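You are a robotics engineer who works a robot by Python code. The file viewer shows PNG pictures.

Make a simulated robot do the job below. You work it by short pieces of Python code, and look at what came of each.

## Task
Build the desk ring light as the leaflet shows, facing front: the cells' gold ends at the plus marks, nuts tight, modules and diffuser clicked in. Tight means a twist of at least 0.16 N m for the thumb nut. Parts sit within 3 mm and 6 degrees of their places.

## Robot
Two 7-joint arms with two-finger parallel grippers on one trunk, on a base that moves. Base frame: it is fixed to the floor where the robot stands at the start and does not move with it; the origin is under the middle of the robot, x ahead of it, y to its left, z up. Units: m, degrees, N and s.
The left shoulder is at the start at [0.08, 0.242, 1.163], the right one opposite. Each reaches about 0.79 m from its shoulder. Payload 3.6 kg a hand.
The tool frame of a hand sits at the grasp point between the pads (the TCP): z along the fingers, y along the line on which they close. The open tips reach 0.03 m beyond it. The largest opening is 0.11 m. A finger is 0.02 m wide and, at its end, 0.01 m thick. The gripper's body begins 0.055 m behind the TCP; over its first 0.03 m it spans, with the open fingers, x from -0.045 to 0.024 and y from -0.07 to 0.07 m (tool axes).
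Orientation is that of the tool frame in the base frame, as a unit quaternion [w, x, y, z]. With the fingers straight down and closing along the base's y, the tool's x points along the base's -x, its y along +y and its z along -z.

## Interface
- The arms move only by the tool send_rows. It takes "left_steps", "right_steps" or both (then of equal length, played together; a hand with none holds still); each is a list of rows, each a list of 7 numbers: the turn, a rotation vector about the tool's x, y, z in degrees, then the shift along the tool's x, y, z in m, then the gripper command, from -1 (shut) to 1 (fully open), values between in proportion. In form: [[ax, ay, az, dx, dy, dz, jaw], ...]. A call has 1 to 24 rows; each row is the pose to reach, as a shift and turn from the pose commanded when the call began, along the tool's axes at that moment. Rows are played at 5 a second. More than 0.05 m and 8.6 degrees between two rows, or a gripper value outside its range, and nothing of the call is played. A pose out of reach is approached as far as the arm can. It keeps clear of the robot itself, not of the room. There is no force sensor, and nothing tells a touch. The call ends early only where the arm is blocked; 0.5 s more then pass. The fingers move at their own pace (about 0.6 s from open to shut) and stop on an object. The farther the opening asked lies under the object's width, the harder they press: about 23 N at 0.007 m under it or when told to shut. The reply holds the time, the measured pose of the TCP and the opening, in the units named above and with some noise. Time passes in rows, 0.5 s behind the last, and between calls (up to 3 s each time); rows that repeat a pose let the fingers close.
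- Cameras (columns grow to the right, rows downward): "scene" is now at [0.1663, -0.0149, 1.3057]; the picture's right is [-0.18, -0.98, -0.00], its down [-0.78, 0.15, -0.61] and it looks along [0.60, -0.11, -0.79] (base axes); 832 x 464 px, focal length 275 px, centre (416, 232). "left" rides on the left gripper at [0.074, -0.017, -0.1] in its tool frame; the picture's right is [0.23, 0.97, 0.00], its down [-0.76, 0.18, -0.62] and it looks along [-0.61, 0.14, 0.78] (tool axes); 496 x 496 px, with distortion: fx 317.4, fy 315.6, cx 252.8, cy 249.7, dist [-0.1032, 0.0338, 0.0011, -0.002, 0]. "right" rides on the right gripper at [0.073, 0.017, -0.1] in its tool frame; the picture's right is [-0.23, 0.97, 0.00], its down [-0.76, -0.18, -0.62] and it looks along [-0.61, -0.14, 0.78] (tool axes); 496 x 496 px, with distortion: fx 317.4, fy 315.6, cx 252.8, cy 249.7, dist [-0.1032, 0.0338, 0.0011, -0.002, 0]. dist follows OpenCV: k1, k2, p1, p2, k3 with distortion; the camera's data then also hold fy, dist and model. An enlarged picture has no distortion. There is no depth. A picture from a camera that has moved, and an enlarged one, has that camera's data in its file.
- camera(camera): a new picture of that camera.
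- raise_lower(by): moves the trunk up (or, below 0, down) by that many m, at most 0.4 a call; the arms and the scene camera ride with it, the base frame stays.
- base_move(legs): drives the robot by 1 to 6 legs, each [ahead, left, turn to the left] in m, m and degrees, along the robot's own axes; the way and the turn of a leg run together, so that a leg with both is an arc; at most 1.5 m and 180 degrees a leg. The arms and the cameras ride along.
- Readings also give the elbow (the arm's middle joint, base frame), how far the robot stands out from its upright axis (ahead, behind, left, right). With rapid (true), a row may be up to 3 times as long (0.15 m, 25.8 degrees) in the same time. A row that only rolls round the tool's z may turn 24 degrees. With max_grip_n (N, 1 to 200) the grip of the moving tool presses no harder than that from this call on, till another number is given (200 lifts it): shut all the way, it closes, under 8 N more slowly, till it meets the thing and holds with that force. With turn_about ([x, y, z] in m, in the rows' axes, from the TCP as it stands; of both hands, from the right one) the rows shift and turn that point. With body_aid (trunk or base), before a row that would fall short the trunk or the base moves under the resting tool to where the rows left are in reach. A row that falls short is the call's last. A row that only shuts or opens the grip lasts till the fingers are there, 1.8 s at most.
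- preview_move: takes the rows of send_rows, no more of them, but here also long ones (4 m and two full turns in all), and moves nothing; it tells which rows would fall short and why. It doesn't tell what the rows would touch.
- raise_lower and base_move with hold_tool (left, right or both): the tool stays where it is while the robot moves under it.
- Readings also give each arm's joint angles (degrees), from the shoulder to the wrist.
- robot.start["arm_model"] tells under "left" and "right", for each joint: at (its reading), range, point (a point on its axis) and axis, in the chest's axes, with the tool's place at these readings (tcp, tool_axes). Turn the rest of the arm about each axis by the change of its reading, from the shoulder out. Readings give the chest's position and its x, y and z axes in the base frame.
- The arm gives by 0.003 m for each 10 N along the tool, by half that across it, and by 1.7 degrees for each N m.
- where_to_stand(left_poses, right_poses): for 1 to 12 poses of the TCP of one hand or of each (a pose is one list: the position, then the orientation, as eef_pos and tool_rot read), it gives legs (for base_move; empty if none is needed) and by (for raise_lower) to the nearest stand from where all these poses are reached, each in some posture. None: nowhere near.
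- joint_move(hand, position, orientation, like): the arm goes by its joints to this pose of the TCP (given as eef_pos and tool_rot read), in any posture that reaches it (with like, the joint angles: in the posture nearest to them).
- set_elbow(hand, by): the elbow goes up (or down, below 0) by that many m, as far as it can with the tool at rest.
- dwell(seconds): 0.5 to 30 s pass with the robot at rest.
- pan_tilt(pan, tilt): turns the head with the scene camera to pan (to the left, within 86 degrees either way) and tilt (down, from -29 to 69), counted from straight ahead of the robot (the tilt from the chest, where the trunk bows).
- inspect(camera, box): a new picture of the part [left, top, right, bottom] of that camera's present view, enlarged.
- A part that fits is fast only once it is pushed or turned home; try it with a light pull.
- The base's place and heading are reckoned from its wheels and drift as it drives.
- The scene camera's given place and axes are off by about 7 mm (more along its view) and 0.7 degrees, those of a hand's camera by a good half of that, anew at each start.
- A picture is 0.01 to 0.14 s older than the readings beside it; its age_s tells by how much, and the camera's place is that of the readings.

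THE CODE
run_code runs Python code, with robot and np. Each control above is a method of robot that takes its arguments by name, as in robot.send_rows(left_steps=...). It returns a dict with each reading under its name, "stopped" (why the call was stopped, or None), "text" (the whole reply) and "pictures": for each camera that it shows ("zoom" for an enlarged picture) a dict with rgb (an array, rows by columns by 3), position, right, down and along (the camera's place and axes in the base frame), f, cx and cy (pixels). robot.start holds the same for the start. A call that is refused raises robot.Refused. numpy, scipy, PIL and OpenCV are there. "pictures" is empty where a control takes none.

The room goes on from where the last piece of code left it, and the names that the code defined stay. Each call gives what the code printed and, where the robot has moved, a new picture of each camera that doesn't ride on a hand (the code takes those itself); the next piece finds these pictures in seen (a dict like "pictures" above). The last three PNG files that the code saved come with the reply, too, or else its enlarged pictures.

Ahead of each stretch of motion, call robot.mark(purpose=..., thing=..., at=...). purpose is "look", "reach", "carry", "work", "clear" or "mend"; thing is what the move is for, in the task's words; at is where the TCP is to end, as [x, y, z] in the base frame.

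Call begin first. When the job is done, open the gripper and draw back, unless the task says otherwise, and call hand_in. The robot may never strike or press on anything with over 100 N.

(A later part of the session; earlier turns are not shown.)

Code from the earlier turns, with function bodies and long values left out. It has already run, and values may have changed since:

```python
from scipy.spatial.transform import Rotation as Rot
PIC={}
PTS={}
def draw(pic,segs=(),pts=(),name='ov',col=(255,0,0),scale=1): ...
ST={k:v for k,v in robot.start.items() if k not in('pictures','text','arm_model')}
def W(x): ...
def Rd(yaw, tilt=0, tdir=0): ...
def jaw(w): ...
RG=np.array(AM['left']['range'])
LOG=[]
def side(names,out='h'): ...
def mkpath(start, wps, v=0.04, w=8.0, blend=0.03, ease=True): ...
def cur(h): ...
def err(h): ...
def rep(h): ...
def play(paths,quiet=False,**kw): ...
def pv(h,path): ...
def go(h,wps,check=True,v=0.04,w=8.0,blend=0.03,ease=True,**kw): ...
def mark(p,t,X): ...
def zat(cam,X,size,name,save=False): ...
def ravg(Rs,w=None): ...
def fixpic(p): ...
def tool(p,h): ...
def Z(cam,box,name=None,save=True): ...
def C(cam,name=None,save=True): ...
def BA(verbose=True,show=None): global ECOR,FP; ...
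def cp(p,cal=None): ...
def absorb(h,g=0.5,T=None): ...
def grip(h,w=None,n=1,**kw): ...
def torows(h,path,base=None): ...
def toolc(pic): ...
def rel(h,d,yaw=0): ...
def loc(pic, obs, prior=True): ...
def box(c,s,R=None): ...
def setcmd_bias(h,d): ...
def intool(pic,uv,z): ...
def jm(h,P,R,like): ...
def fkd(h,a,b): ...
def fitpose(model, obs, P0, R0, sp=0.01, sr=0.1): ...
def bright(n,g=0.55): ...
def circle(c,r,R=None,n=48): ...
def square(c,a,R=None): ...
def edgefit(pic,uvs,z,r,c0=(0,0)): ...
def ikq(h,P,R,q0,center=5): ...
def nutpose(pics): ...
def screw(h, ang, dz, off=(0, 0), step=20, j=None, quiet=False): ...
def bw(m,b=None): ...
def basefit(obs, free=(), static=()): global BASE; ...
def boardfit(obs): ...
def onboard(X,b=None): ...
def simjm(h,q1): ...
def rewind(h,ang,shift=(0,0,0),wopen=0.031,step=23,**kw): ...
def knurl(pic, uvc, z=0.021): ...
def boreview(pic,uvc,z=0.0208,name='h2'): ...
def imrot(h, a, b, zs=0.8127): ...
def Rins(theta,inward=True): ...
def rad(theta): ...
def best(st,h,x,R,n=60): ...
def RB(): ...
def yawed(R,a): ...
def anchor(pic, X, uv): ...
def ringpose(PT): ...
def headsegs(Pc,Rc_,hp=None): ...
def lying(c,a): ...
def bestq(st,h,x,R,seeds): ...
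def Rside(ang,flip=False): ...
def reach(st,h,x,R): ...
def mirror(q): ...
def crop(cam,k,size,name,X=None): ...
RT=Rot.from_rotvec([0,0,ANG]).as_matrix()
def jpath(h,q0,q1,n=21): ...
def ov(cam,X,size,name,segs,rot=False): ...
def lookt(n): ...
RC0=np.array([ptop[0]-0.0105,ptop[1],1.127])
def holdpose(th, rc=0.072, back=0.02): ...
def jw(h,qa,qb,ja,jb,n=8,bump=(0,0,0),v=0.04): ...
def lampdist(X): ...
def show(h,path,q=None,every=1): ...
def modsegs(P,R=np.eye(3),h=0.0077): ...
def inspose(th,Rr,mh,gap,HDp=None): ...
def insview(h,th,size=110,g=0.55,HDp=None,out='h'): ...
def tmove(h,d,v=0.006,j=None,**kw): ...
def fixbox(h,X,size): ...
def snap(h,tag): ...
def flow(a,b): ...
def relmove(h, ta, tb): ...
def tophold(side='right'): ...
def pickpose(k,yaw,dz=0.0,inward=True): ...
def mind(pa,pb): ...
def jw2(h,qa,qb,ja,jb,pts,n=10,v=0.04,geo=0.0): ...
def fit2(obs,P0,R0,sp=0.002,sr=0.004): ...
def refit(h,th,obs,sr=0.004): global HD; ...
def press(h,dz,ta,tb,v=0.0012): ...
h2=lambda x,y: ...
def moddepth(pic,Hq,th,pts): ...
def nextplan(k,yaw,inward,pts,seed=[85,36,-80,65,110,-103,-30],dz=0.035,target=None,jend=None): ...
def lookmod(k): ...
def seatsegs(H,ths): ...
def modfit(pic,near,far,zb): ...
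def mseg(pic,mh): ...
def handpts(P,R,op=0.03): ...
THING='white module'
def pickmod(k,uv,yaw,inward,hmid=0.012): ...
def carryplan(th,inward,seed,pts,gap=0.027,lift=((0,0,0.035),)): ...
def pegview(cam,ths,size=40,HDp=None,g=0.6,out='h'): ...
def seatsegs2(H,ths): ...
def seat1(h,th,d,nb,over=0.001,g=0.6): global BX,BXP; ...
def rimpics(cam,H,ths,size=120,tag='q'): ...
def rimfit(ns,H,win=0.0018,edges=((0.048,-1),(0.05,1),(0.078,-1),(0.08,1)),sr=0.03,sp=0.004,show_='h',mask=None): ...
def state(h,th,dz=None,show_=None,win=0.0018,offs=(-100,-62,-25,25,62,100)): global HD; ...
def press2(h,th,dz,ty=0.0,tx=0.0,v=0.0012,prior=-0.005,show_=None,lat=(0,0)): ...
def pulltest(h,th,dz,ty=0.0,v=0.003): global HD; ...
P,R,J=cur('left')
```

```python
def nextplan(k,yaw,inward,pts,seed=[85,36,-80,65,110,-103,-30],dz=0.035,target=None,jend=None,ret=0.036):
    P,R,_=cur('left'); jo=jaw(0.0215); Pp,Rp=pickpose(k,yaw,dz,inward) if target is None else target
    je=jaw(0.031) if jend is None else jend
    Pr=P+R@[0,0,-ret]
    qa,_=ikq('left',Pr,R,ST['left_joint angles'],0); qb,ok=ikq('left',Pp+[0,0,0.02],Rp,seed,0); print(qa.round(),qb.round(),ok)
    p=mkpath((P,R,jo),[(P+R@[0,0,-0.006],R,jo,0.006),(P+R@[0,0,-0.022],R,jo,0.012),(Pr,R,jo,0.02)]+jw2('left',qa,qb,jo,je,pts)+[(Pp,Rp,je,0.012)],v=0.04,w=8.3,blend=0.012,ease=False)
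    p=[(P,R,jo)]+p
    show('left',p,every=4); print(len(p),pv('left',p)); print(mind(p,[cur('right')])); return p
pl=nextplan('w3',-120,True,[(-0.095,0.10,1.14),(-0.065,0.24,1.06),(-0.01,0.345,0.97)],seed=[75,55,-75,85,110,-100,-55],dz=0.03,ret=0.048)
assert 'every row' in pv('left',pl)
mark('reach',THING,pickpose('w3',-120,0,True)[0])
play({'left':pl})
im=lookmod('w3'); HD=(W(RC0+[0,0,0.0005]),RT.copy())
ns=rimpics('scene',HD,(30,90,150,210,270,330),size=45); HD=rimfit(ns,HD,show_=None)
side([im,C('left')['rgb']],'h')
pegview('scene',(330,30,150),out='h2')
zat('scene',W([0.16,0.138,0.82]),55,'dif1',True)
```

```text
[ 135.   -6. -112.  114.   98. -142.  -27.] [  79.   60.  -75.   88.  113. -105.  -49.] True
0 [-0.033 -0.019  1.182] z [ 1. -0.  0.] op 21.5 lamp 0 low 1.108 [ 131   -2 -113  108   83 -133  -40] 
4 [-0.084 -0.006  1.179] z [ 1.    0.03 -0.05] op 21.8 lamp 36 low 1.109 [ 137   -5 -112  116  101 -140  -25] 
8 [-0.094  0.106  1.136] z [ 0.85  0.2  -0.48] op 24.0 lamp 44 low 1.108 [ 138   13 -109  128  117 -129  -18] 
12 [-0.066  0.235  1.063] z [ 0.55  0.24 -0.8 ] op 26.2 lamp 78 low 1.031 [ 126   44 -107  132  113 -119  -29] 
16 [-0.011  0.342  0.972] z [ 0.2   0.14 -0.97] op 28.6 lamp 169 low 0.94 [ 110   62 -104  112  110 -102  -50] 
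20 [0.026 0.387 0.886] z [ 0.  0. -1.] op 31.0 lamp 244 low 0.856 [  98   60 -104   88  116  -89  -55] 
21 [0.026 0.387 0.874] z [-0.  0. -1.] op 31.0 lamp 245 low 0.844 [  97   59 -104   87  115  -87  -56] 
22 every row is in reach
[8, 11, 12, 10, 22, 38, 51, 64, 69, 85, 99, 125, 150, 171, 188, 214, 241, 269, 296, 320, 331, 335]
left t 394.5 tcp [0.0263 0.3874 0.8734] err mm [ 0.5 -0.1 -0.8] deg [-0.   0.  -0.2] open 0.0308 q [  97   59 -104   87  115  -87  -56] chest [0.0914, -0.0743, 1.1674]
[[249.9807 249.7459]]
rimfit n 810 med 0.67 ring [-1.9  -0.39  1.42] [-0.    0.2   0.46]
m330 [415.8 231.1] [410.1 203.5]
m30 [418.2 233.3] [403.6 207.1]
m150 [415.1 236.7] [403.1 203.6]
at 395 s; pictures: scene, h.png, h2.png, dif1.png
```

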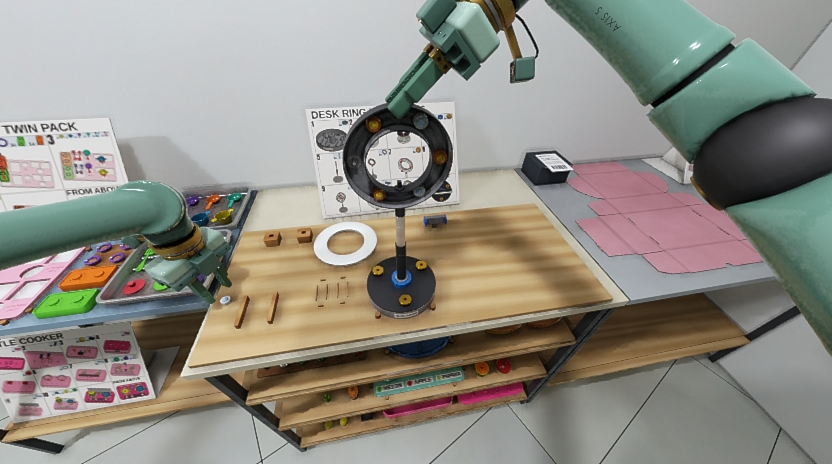

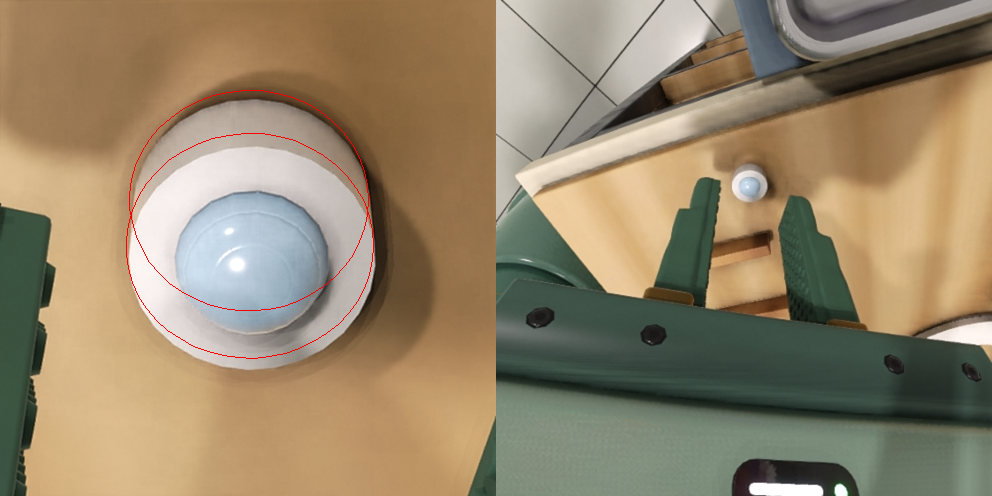

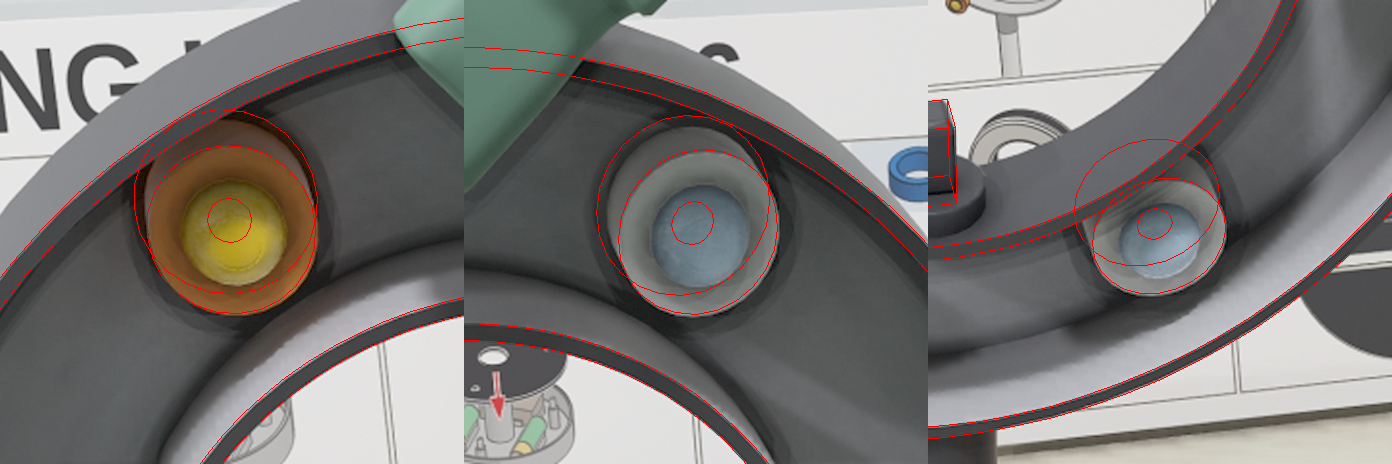

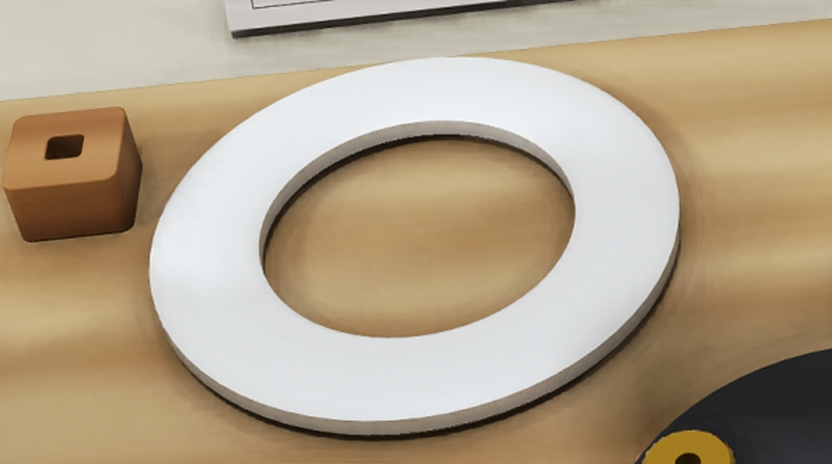

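```python
def pickpose(k,yaw,dz=0.0,inward=True):
    R=Rd(yaw); P=PTS[k].copy(); P[2]=0.8447+dz; return P+(0.0012 if inward else -0.0012)*R[:,0],R
mh=pickmod('w3',(252,258),-120,True)
```

```text
[0.0252 0.3859 0.8207] [0.0252 0.3865 0.8204]
left t 396.8 tcp [0.0249 0.3883 0.8445] err mm [-0.9  1.2  0. ] deg [0.02 0.16 0.12] open 0.018 q [  93   58 -104   85  112  -83  -58] chest [0.0914, -0.0743, 1.1673]
zb 0.03234882452773791
at 397 s; pictures: scene, h2.png
```

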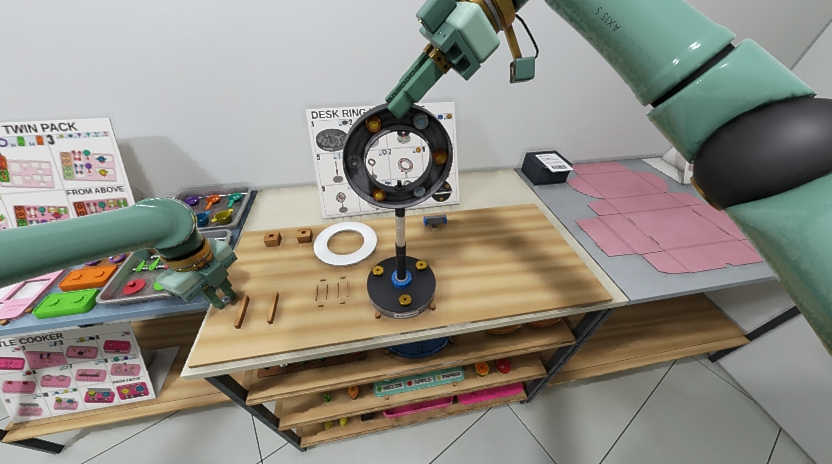

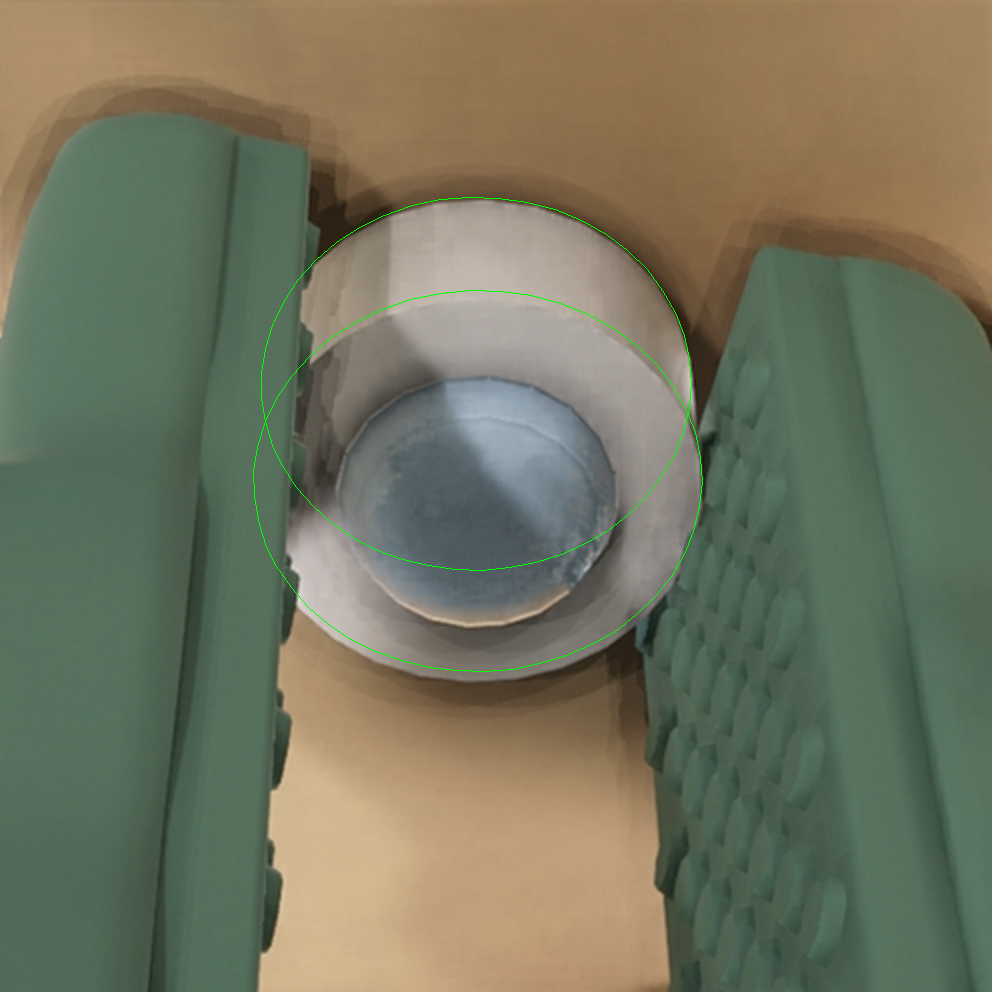

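```python
import inspect as _i
mh=modfit('m1',[h2(475,200),h2(360,228),h2(620,246)],[h2(475,681),h2(340,647),h2(610,643)],mh[2])
PIC['tmp']=dict(PIC['m1']); PIC['tmp']['rgb']=bright('m1',0.7)
draw('tmp',mseg('m1',mh),name='h',col=(0,255,0),scale=2)
HD=(W(RC0+[-0.0005,-0.0004,0.001]),RT.copy())
pl=carryplan(270,True,[125,10,-112,125,85,-140,-70],[np.array(p) for p in [(-0.01,0.35,0.96),(-0.06,0.27,1.03),(-0.085,0.17,1.09)]])
```

```text
mod [-1.54 -0.01] res [ 0.19  0.21  0.24  0.17  0.31  0.16 -0.02]
[  97.   59. -104.   87.  115.  -88.  -56.] [ 138.   -0. -127.  132.   96. -144.  -68.] True
0 [0.026 0.387 0.864] z [ 0.  0. -1.] op 0.0 lamp 242 low 0.834 [  95   59 -104   86  114  -86  -57] 
2 [0.016 0.378 0.905] z [ 0.02  0.08 -1.  ] op 0.0 lamp 218 low 0.874 [ 100   60 -104   94  114  -95  -58] 
4 [0.001 0.363 0.938] z [ 0.09  0.18 -0.98] op 0.0 lamp 182 low 0.906 [ 105   59 -105  103  112 -103  -60] 
6 [-0.017  0.341  0.97 ] z [ 0.19  0.28 -0.94] op 0.0 lamp 145 low 0.937 [ 110   58 -106  113  111 -111  -59] 
8 [-0.037  0.311  0.999] z [ 0.33  0.36 -0.87] op 0.0 lamp 119 low 0.966 [ 115   53 -108  122  112 -120  -56] 
10 [-0.057  0.275  1.026] z [ 0.49  0.4  -0.78] op 0.0 lamp 73 low 0.994 [ 120   46 -111  130  114 -128  -52] 
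12 [-0.072  0.236  1.053] z [ 0.64  0.4  -0.65] op 0.0 lamp 50 low 1.022 [ 126   35 -114  134  116 -135  -48] 
14 [-0.082  0.195  1.077] z [ 0.78  0.37 -0.5 ] op 0.0 lamp 79 low 1.033 [ 130   24 -116  136  118 -140  -47] 
16 [-0.085  0.156  1.097] z [ 0.9   0.29 -0.34] op 0.0 lamp 76 low 1.039 [ 133   14 -118  136  117 -146  -48] 
18 [-0.083  0.117  1.113] z [ 0.97  0.17 -0.17] op 0.0 lamp 40 low 1.046 [ 133    8 -120  134  113 -152  -53] 
20 [-0.078  0.08   1.126] z [ 1.    0.02 -0.02] op 0.0 lamp 31 low 1.056 [ 130    5 -121  132  104 -159  -62] 
22 [-0.066  0.075  1.128] z [ 1. -0. -0.] op 0.0 lamp 18 low 1.058 [ 126    9 -119  131   97 -160  -70] 
23 every row is in reach
[338, 323, 301, 281, 260, 236, 215, 194, 177, 167, 145, 120, 107, 108, 107, 94, 93, 101, 112, 96, 74, 68, 67]
at 397 s; pictures: scene, h.png
```

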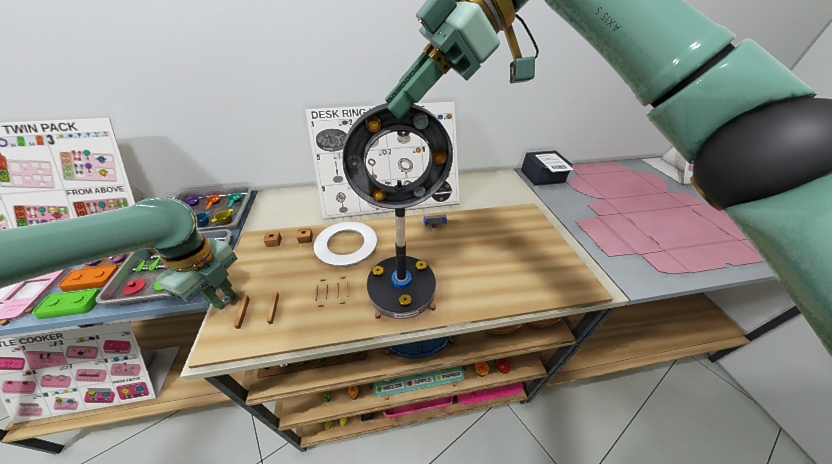

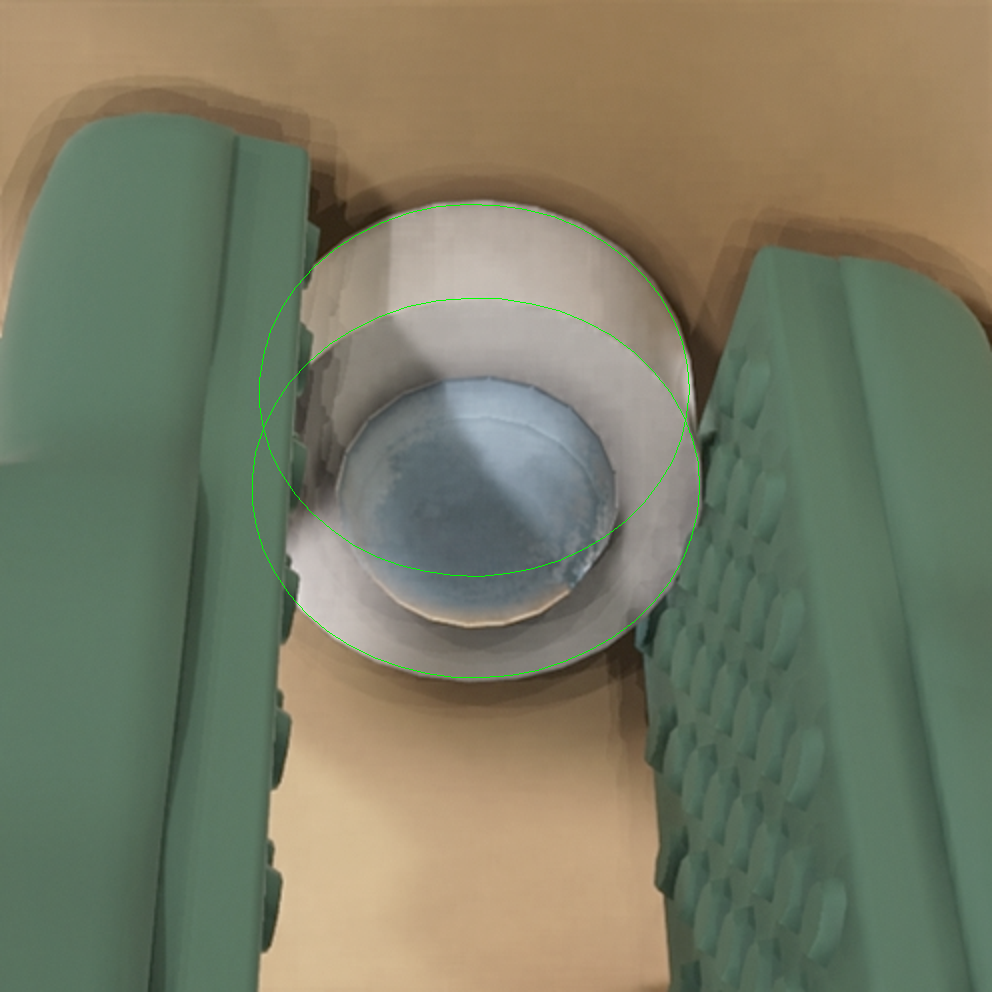

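```python
print(THING, RG[5])
THING='third white module'
mark('carry',THING,pl[-1][0])
play({'left':pl})
d=state('left',270,None,None,win=0.002); insview('left',270)
```

```text
white module [-164.  164.]
left t 401.9 tcp [-0.0655  0.0761  1.1291] err mm [0.1 0.6 1.1] deg [-0.33 -0.16 -0.08] open 0.018 q [ 136    2 -126  131   93 -143  -72] chest [0.0914, -0.0746, 1.1665]
rimfit n 364 med 0.38 ring [ 0.05 -0.66  1.59] [0.   0.37 0.26]
tilt [-0.34  0.5 ] peg-module [ 0.66  0.35 27.48]
peg-module in tool mm [ 0.66  0.35 27.48] peg px(x2) [500. 396.] tilt [-0.34  0.5 ]
at 402 s; pictures: scene, h.png
```

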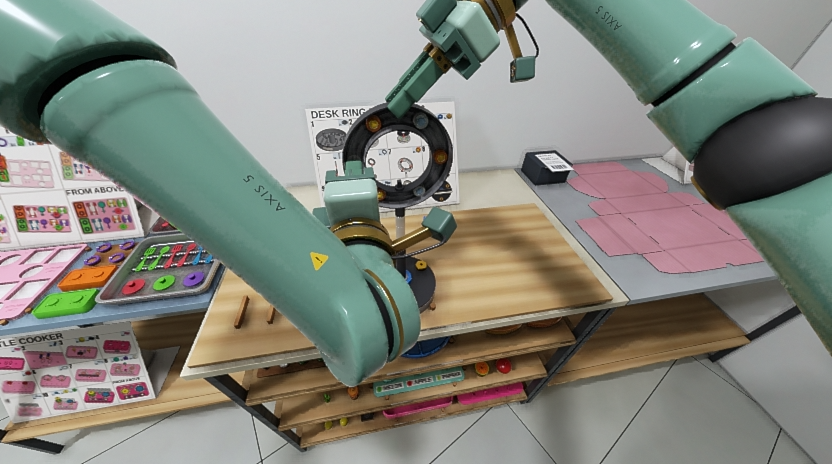

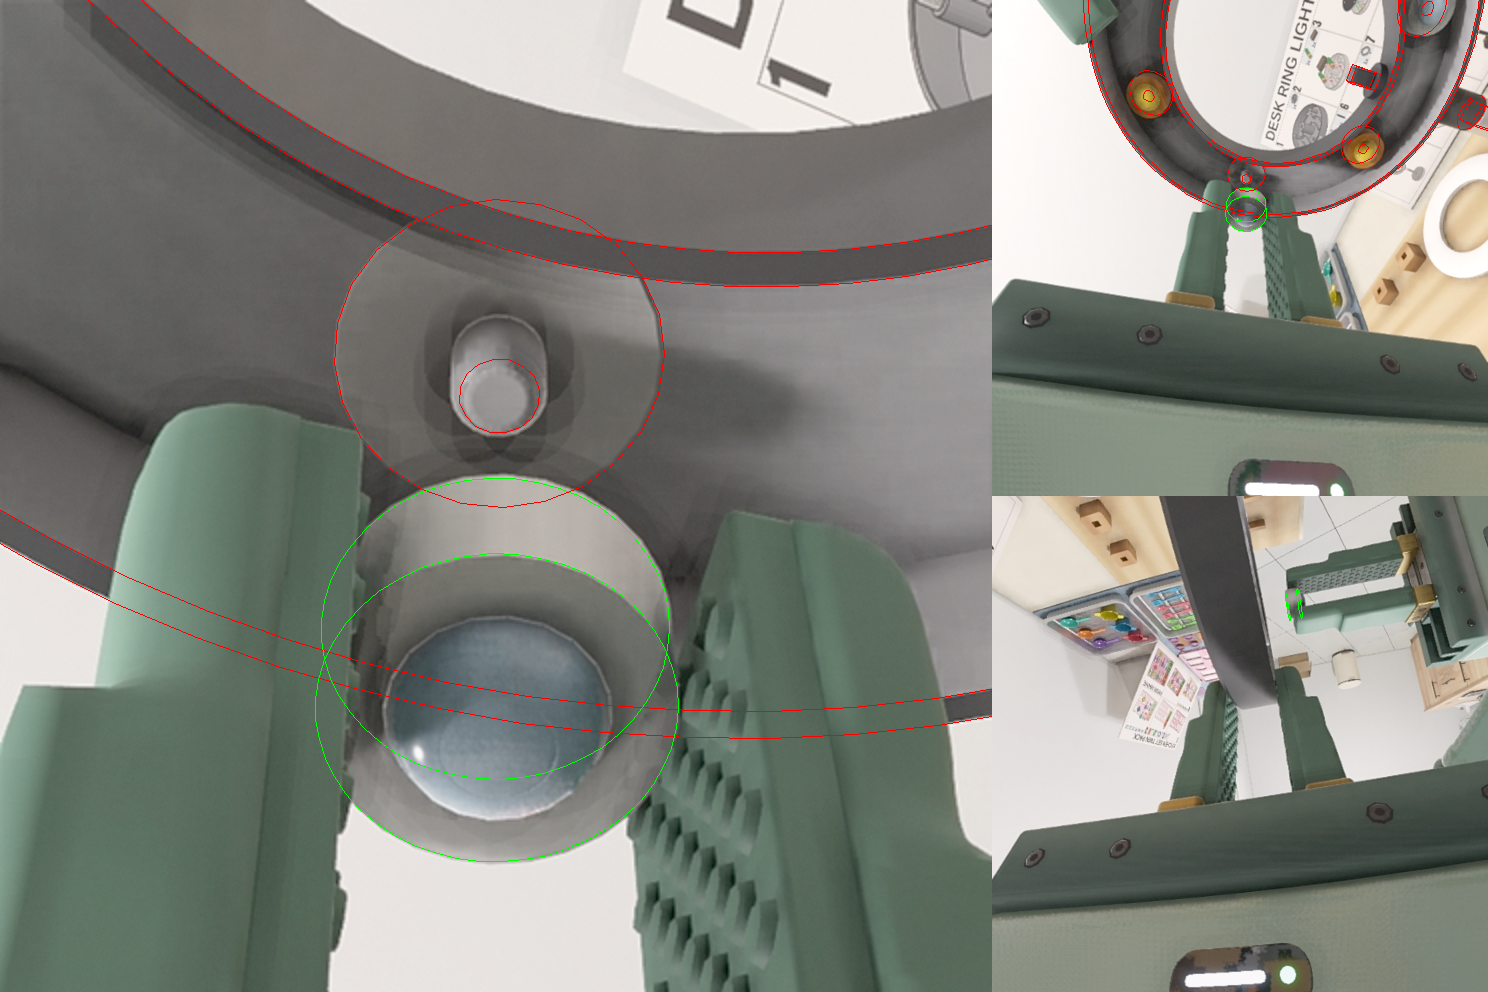

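```python
P,R,_=cur('left'); mark('carry','white module',P+R@[0,0,d[2]])
tmove('left',[d[0],d[1]-0.0001,d[2]-0.0022],v=0.007)
d=state('left',270,None,None); insview('left',270)
```

```text
left t 403.2 tcp [-0.0407  0.0754  1.1281] err mm [-0.3  0.7  0.4] deg [-0.29  0.02 -0.01] open 0.018 q [ 132    6 -126  127   84 -139  -81] chest [0.0915, -0.0746, 1.1665]
rimfit n 289 med 0.37 ring [ 0.19 -0.24  1.1 ] [-0.    0.44  0.2 ]
tilt [-0.23  0.51] peg-module [-0.14 -0.46  1.84]
peg-module in tool mm [-0.14 -0.46  1.84] peg px(x2) [487. 491.] tilt [-0.23  0.51]
at 403 s; pictures: scene, h.png
```

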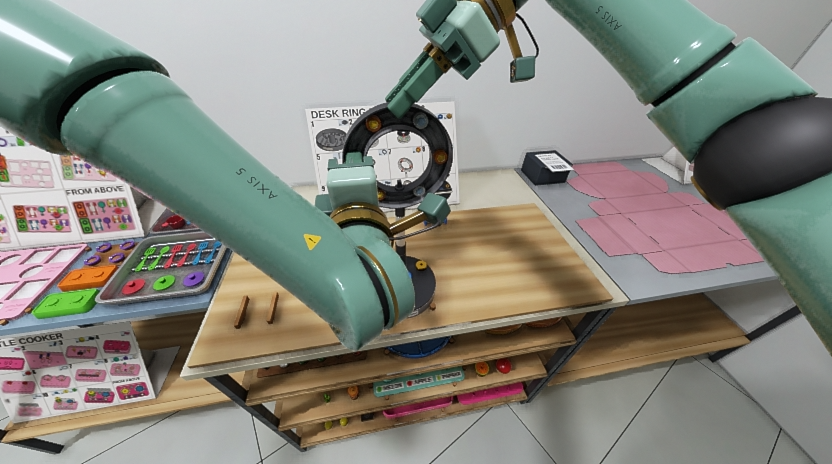

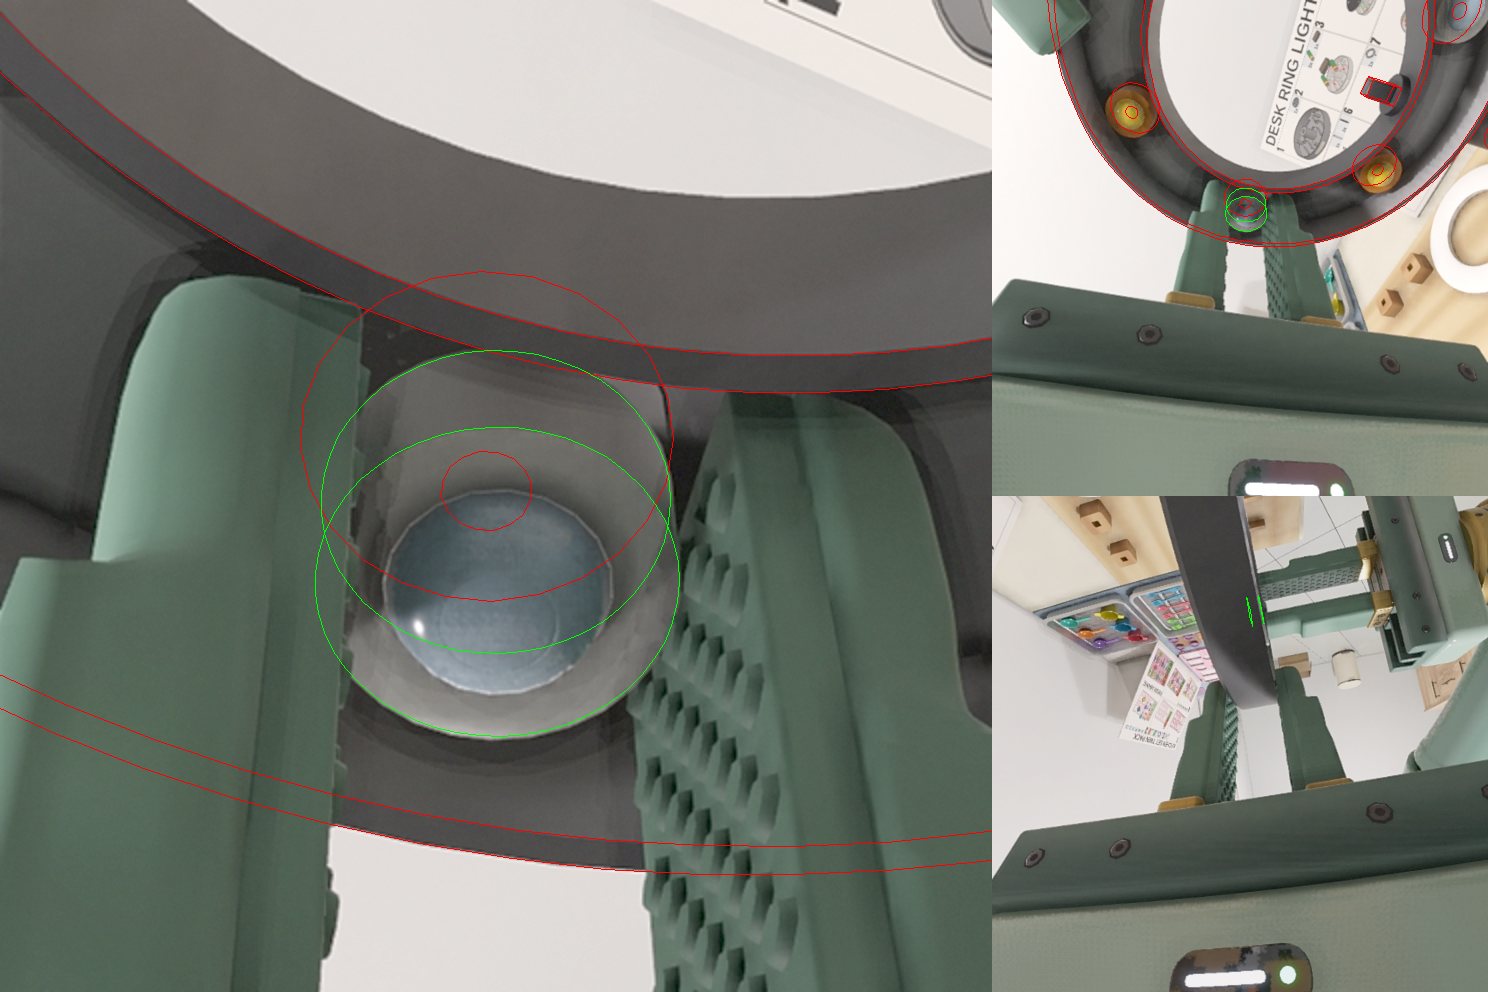

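```python
P,R,J=cur('left'); mark('work','white module',P+R@[0,0,d[2]+0.00525])
ov=0.006
def Pm(dz,ty,lat=(d[0],d[1])):
    R2=R@Rot.from_rotvec(np.radians([-0.3,ty,0])).as_matrix(); return (P+R@(mh+[lat[0],lat[1],dz])-R2@mh,R2,J)
go('left',[Pm(0.0008,0)+(0.001,),Pm(d[2]+0.00525,0.0)+(0.0016,),Pm(d[2]+0.00525+ov,1.0)+(0.0014,)],check=False,blend=0.0005)
print('hand',fkd('left',LOG[-2],LOG[-1]).round(2),'holder',fkd('right',LOG[-2],LOG[-1]).round(2),ST['right_opening'])
d=state('left',270,-0.005,'h2',win=0.0022); print('inv',(d[2]+1.78*d[0])*1000)
```

```text
left t 405.6 tcp [-0.0289  0.0752  1.1287] err mm [-1.6 -0.3  0.3] deg [ 0.01  0.1  -0.05] open 0.018 q [ 131    9 -126  126   78 -135  -87] chest [0.0916, -0.0745, 1.1665]
hand [11.32  0.25  0.64] holder [ 1.44 -0.46  1.04] 0.0196
rimfit n 257 med 0.33 ring [ 2.82 -0.79  1.56] [-0.   -0.56 -1.37]
tilt [ 0.24 -0.94] peg-module [ 0.22  0.17 -4.91]
inv -4.523809718915944
at 406 s; pictures: scene, h2.png
```

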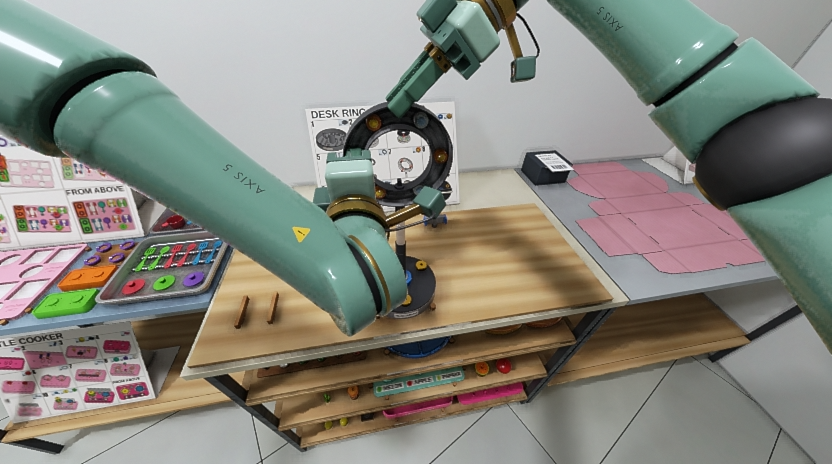

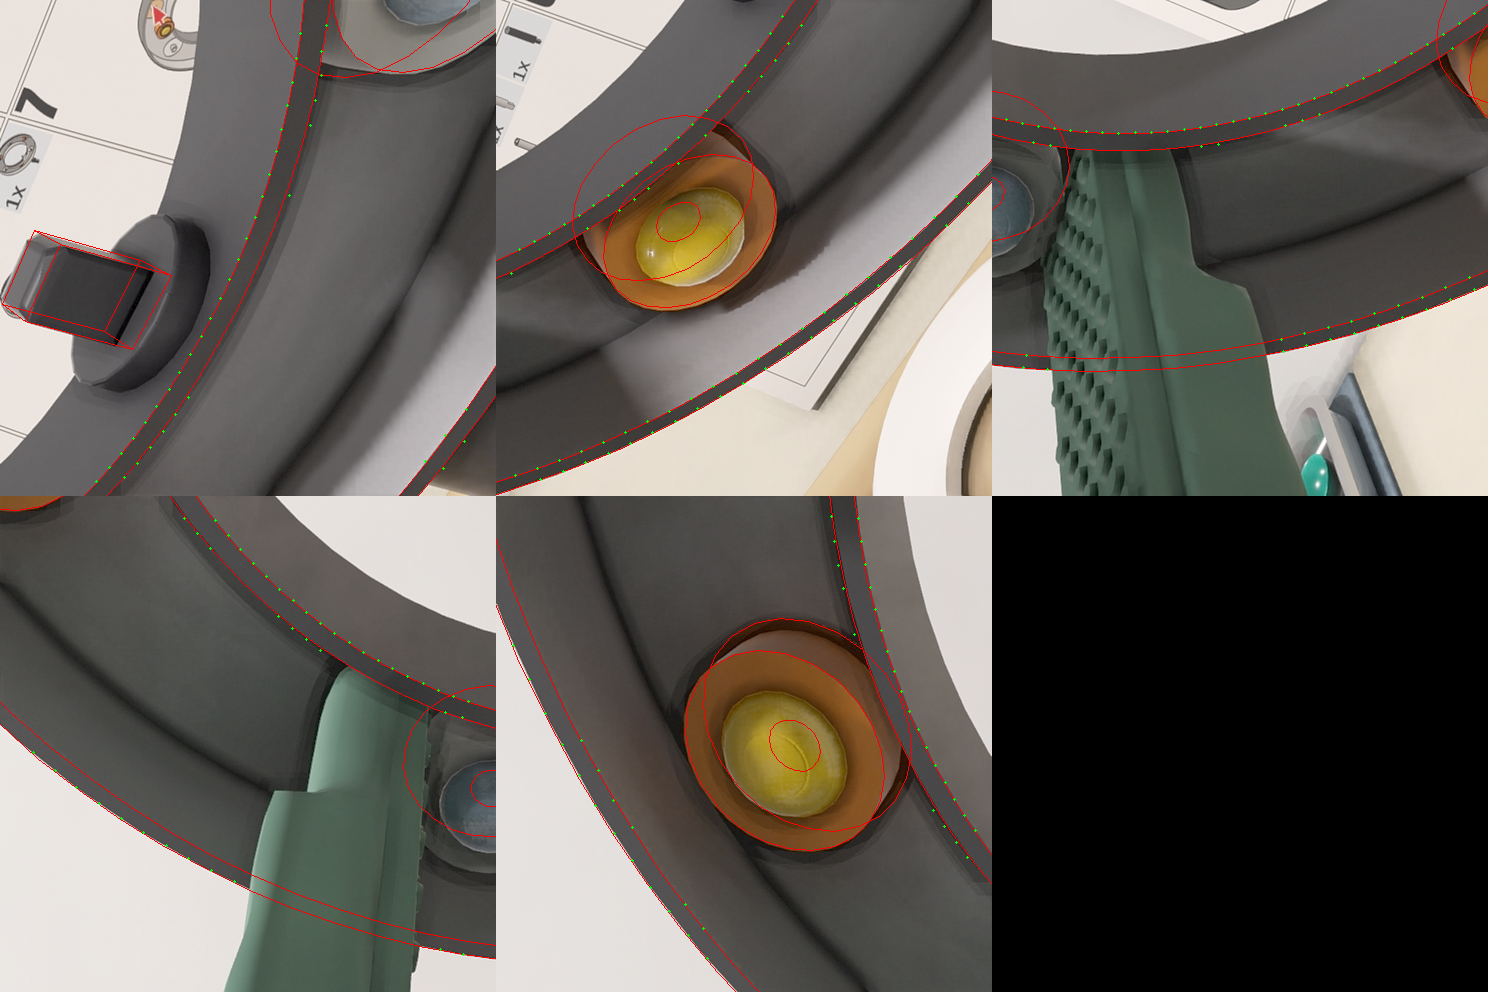

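```python
d=press2('left',270,0.0035,ty=0.9,tx=1.2,prior=-0.005); print('inv',(d[2]+1.78*d[0])*1000)
```

```text
left t 406.6 tcp [-0.0263  0.0753  1.1272] err mm [-2.6 -0.6 -0.5] deg [-0.16  0.01 -0.09] open 0.018 q [ 131    9 -126  126   75 -135  -86] chest [0.0912, -0.0745, 1.1666]
hand [ 2.5   0.33 -0.52] holder [ 0.26  0.37 -0.54] holder opening 0.0196
rimfit n 256 med 0.33 ring [ 3.67 -0.77  1.24] [-0.   -0.87 -2.67]
tilt [0.71 0.1 ] peg-module [ 0.21  0.01 -4.94]
inv -4.565064233431574
at 407 s; pictures: scene, 1853_zoom.png, 1856_zoom.png, 1859_zoom.png
```

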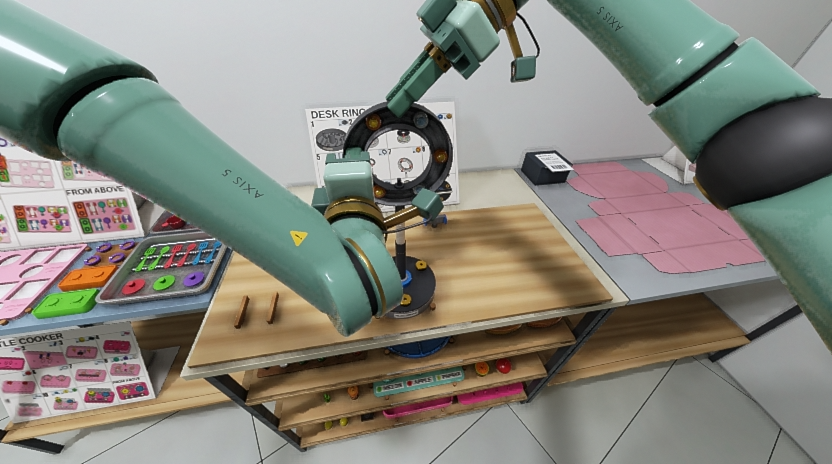

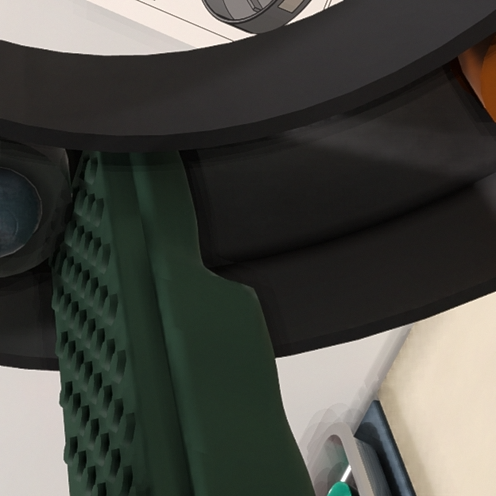

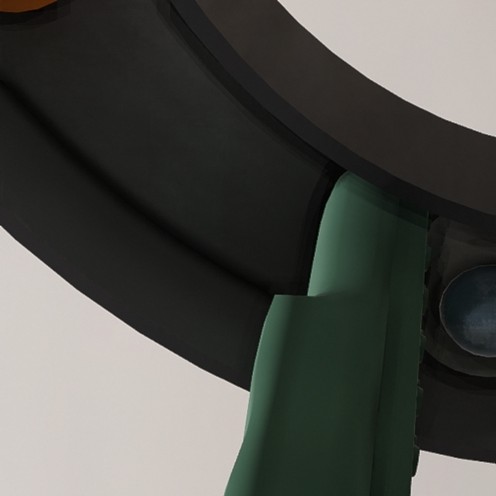

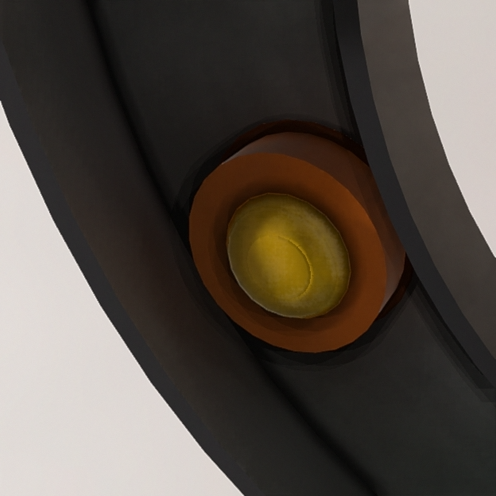

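```python
d=press2('left',270,-(0.0095+0.0010),ty=-2.0,tx=-0.9,v=0.0016,prior=-0.005,show_='h2'); print('inv',(d[2]+1.78*d[0])*1000)
```

```text
left t 408.7 tcp [-0.0331  0.076   1.1281] err mm [1.2 0.9 0.1] deg [0.06 0.06 0.  ] open 0.018 q [ 132    7 -126  126   82 -138  -84] chest [0.0916, -0.0744, 1.1666]
hand [-7.23 -0.   -0.21] holder [-2.37  0.39  0.32] holder opening 0.0196
rimfit n 254 med 0.34 ring [0.43 0.07 1.09] [ 0.01  0.23 -0.23]
tilt [0.34 0.19] peg-module [ 0.2   0.07 -4.93]
inv -4.565056609996207
at 409 s; pictures: scene, h2.png
```

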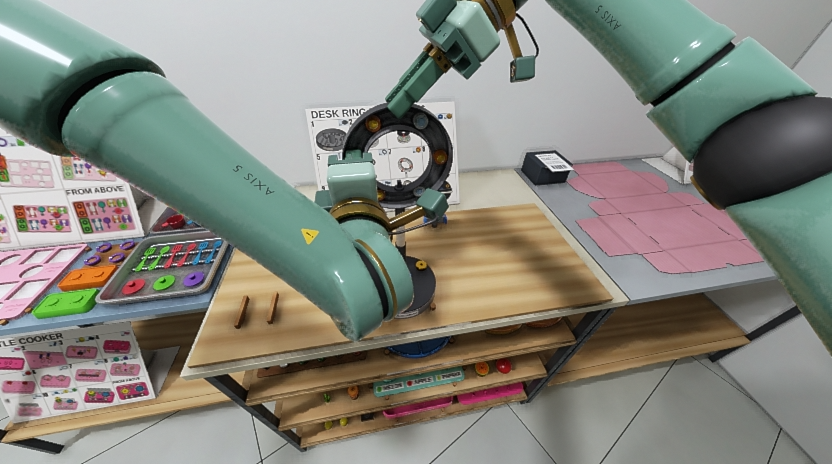

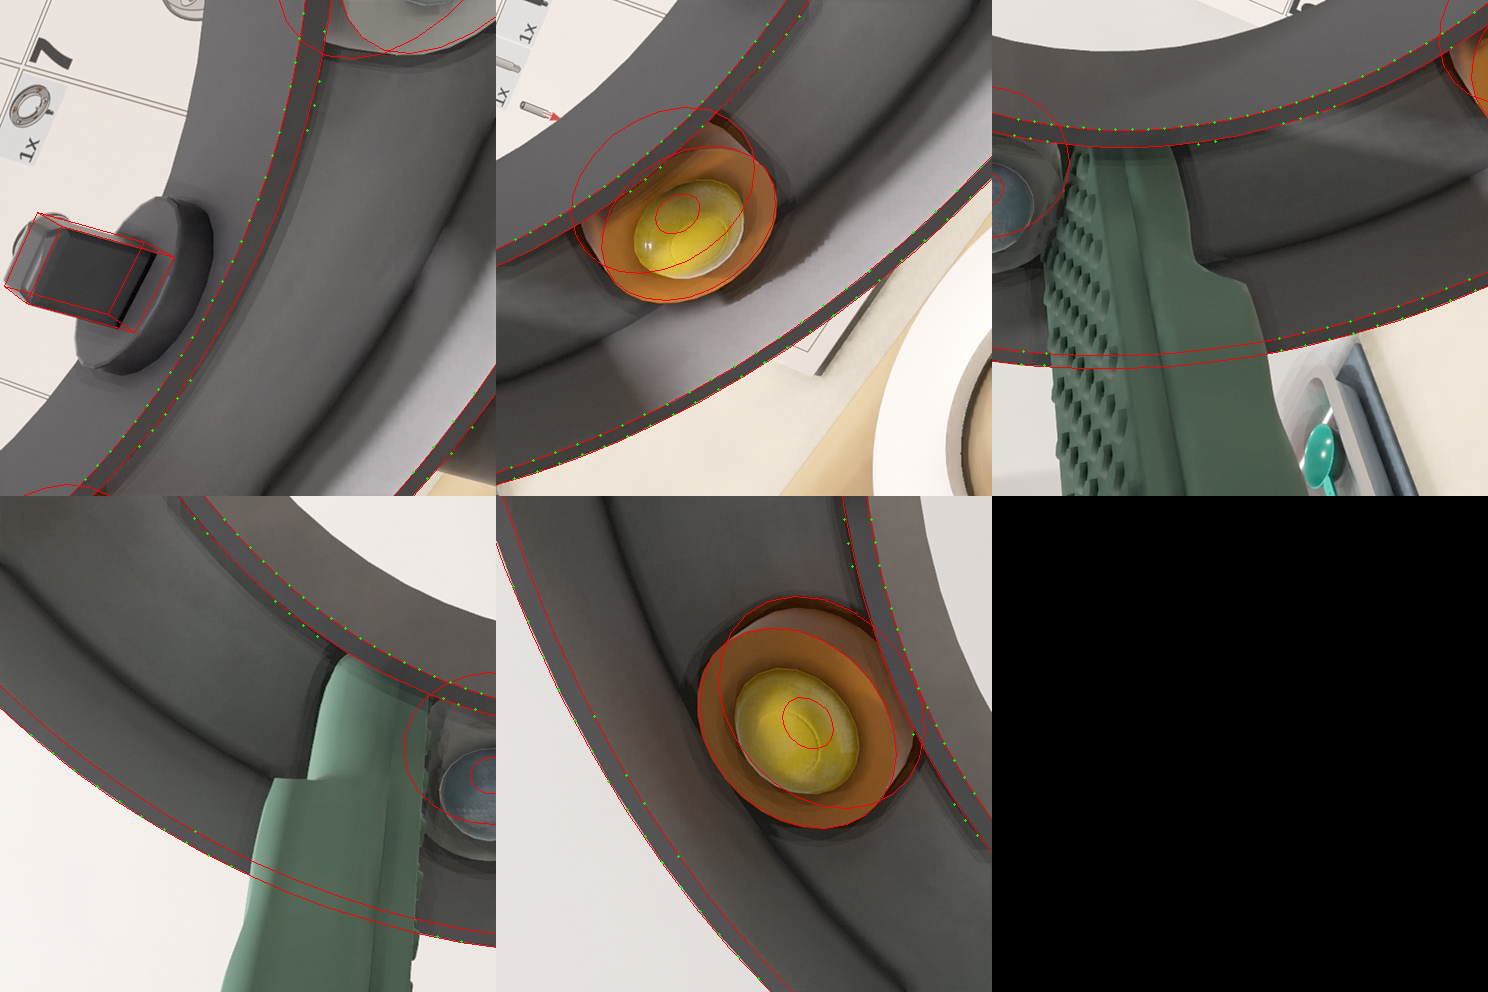

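```python
d=press2('left',270,-0.0011,ty=-0.2,v=0.0011,prior=-0.005); print('inv',(d[2]+1.78*d[0])*1000)
import os
C('scene','s0'); 
```

```text
left t 409.2 tcp [-0.0345  0.0762  1.1285] err mm [0.8 1.1 0.5] deg [-0.    0.11 -0.13] open 0.018 q [ 132    7 -125  126   82 -138  -83] chest [0.0915, -0.0746, 1.1665]
hand [-0.6  -0.03  0.66] holder [ 0.11 -0.37 -0.04] holder opening 0.0196
rimfit n 256 med 0.34 ring [-1.2   0.06  1.7 ] [0.01 0.38 0.03]
tilt [0.08 0.28] peg-module [ 0.21  0.13 -4.91]
inv -4.54394476560002
at 409 s; pictures: scene, s0.png
```

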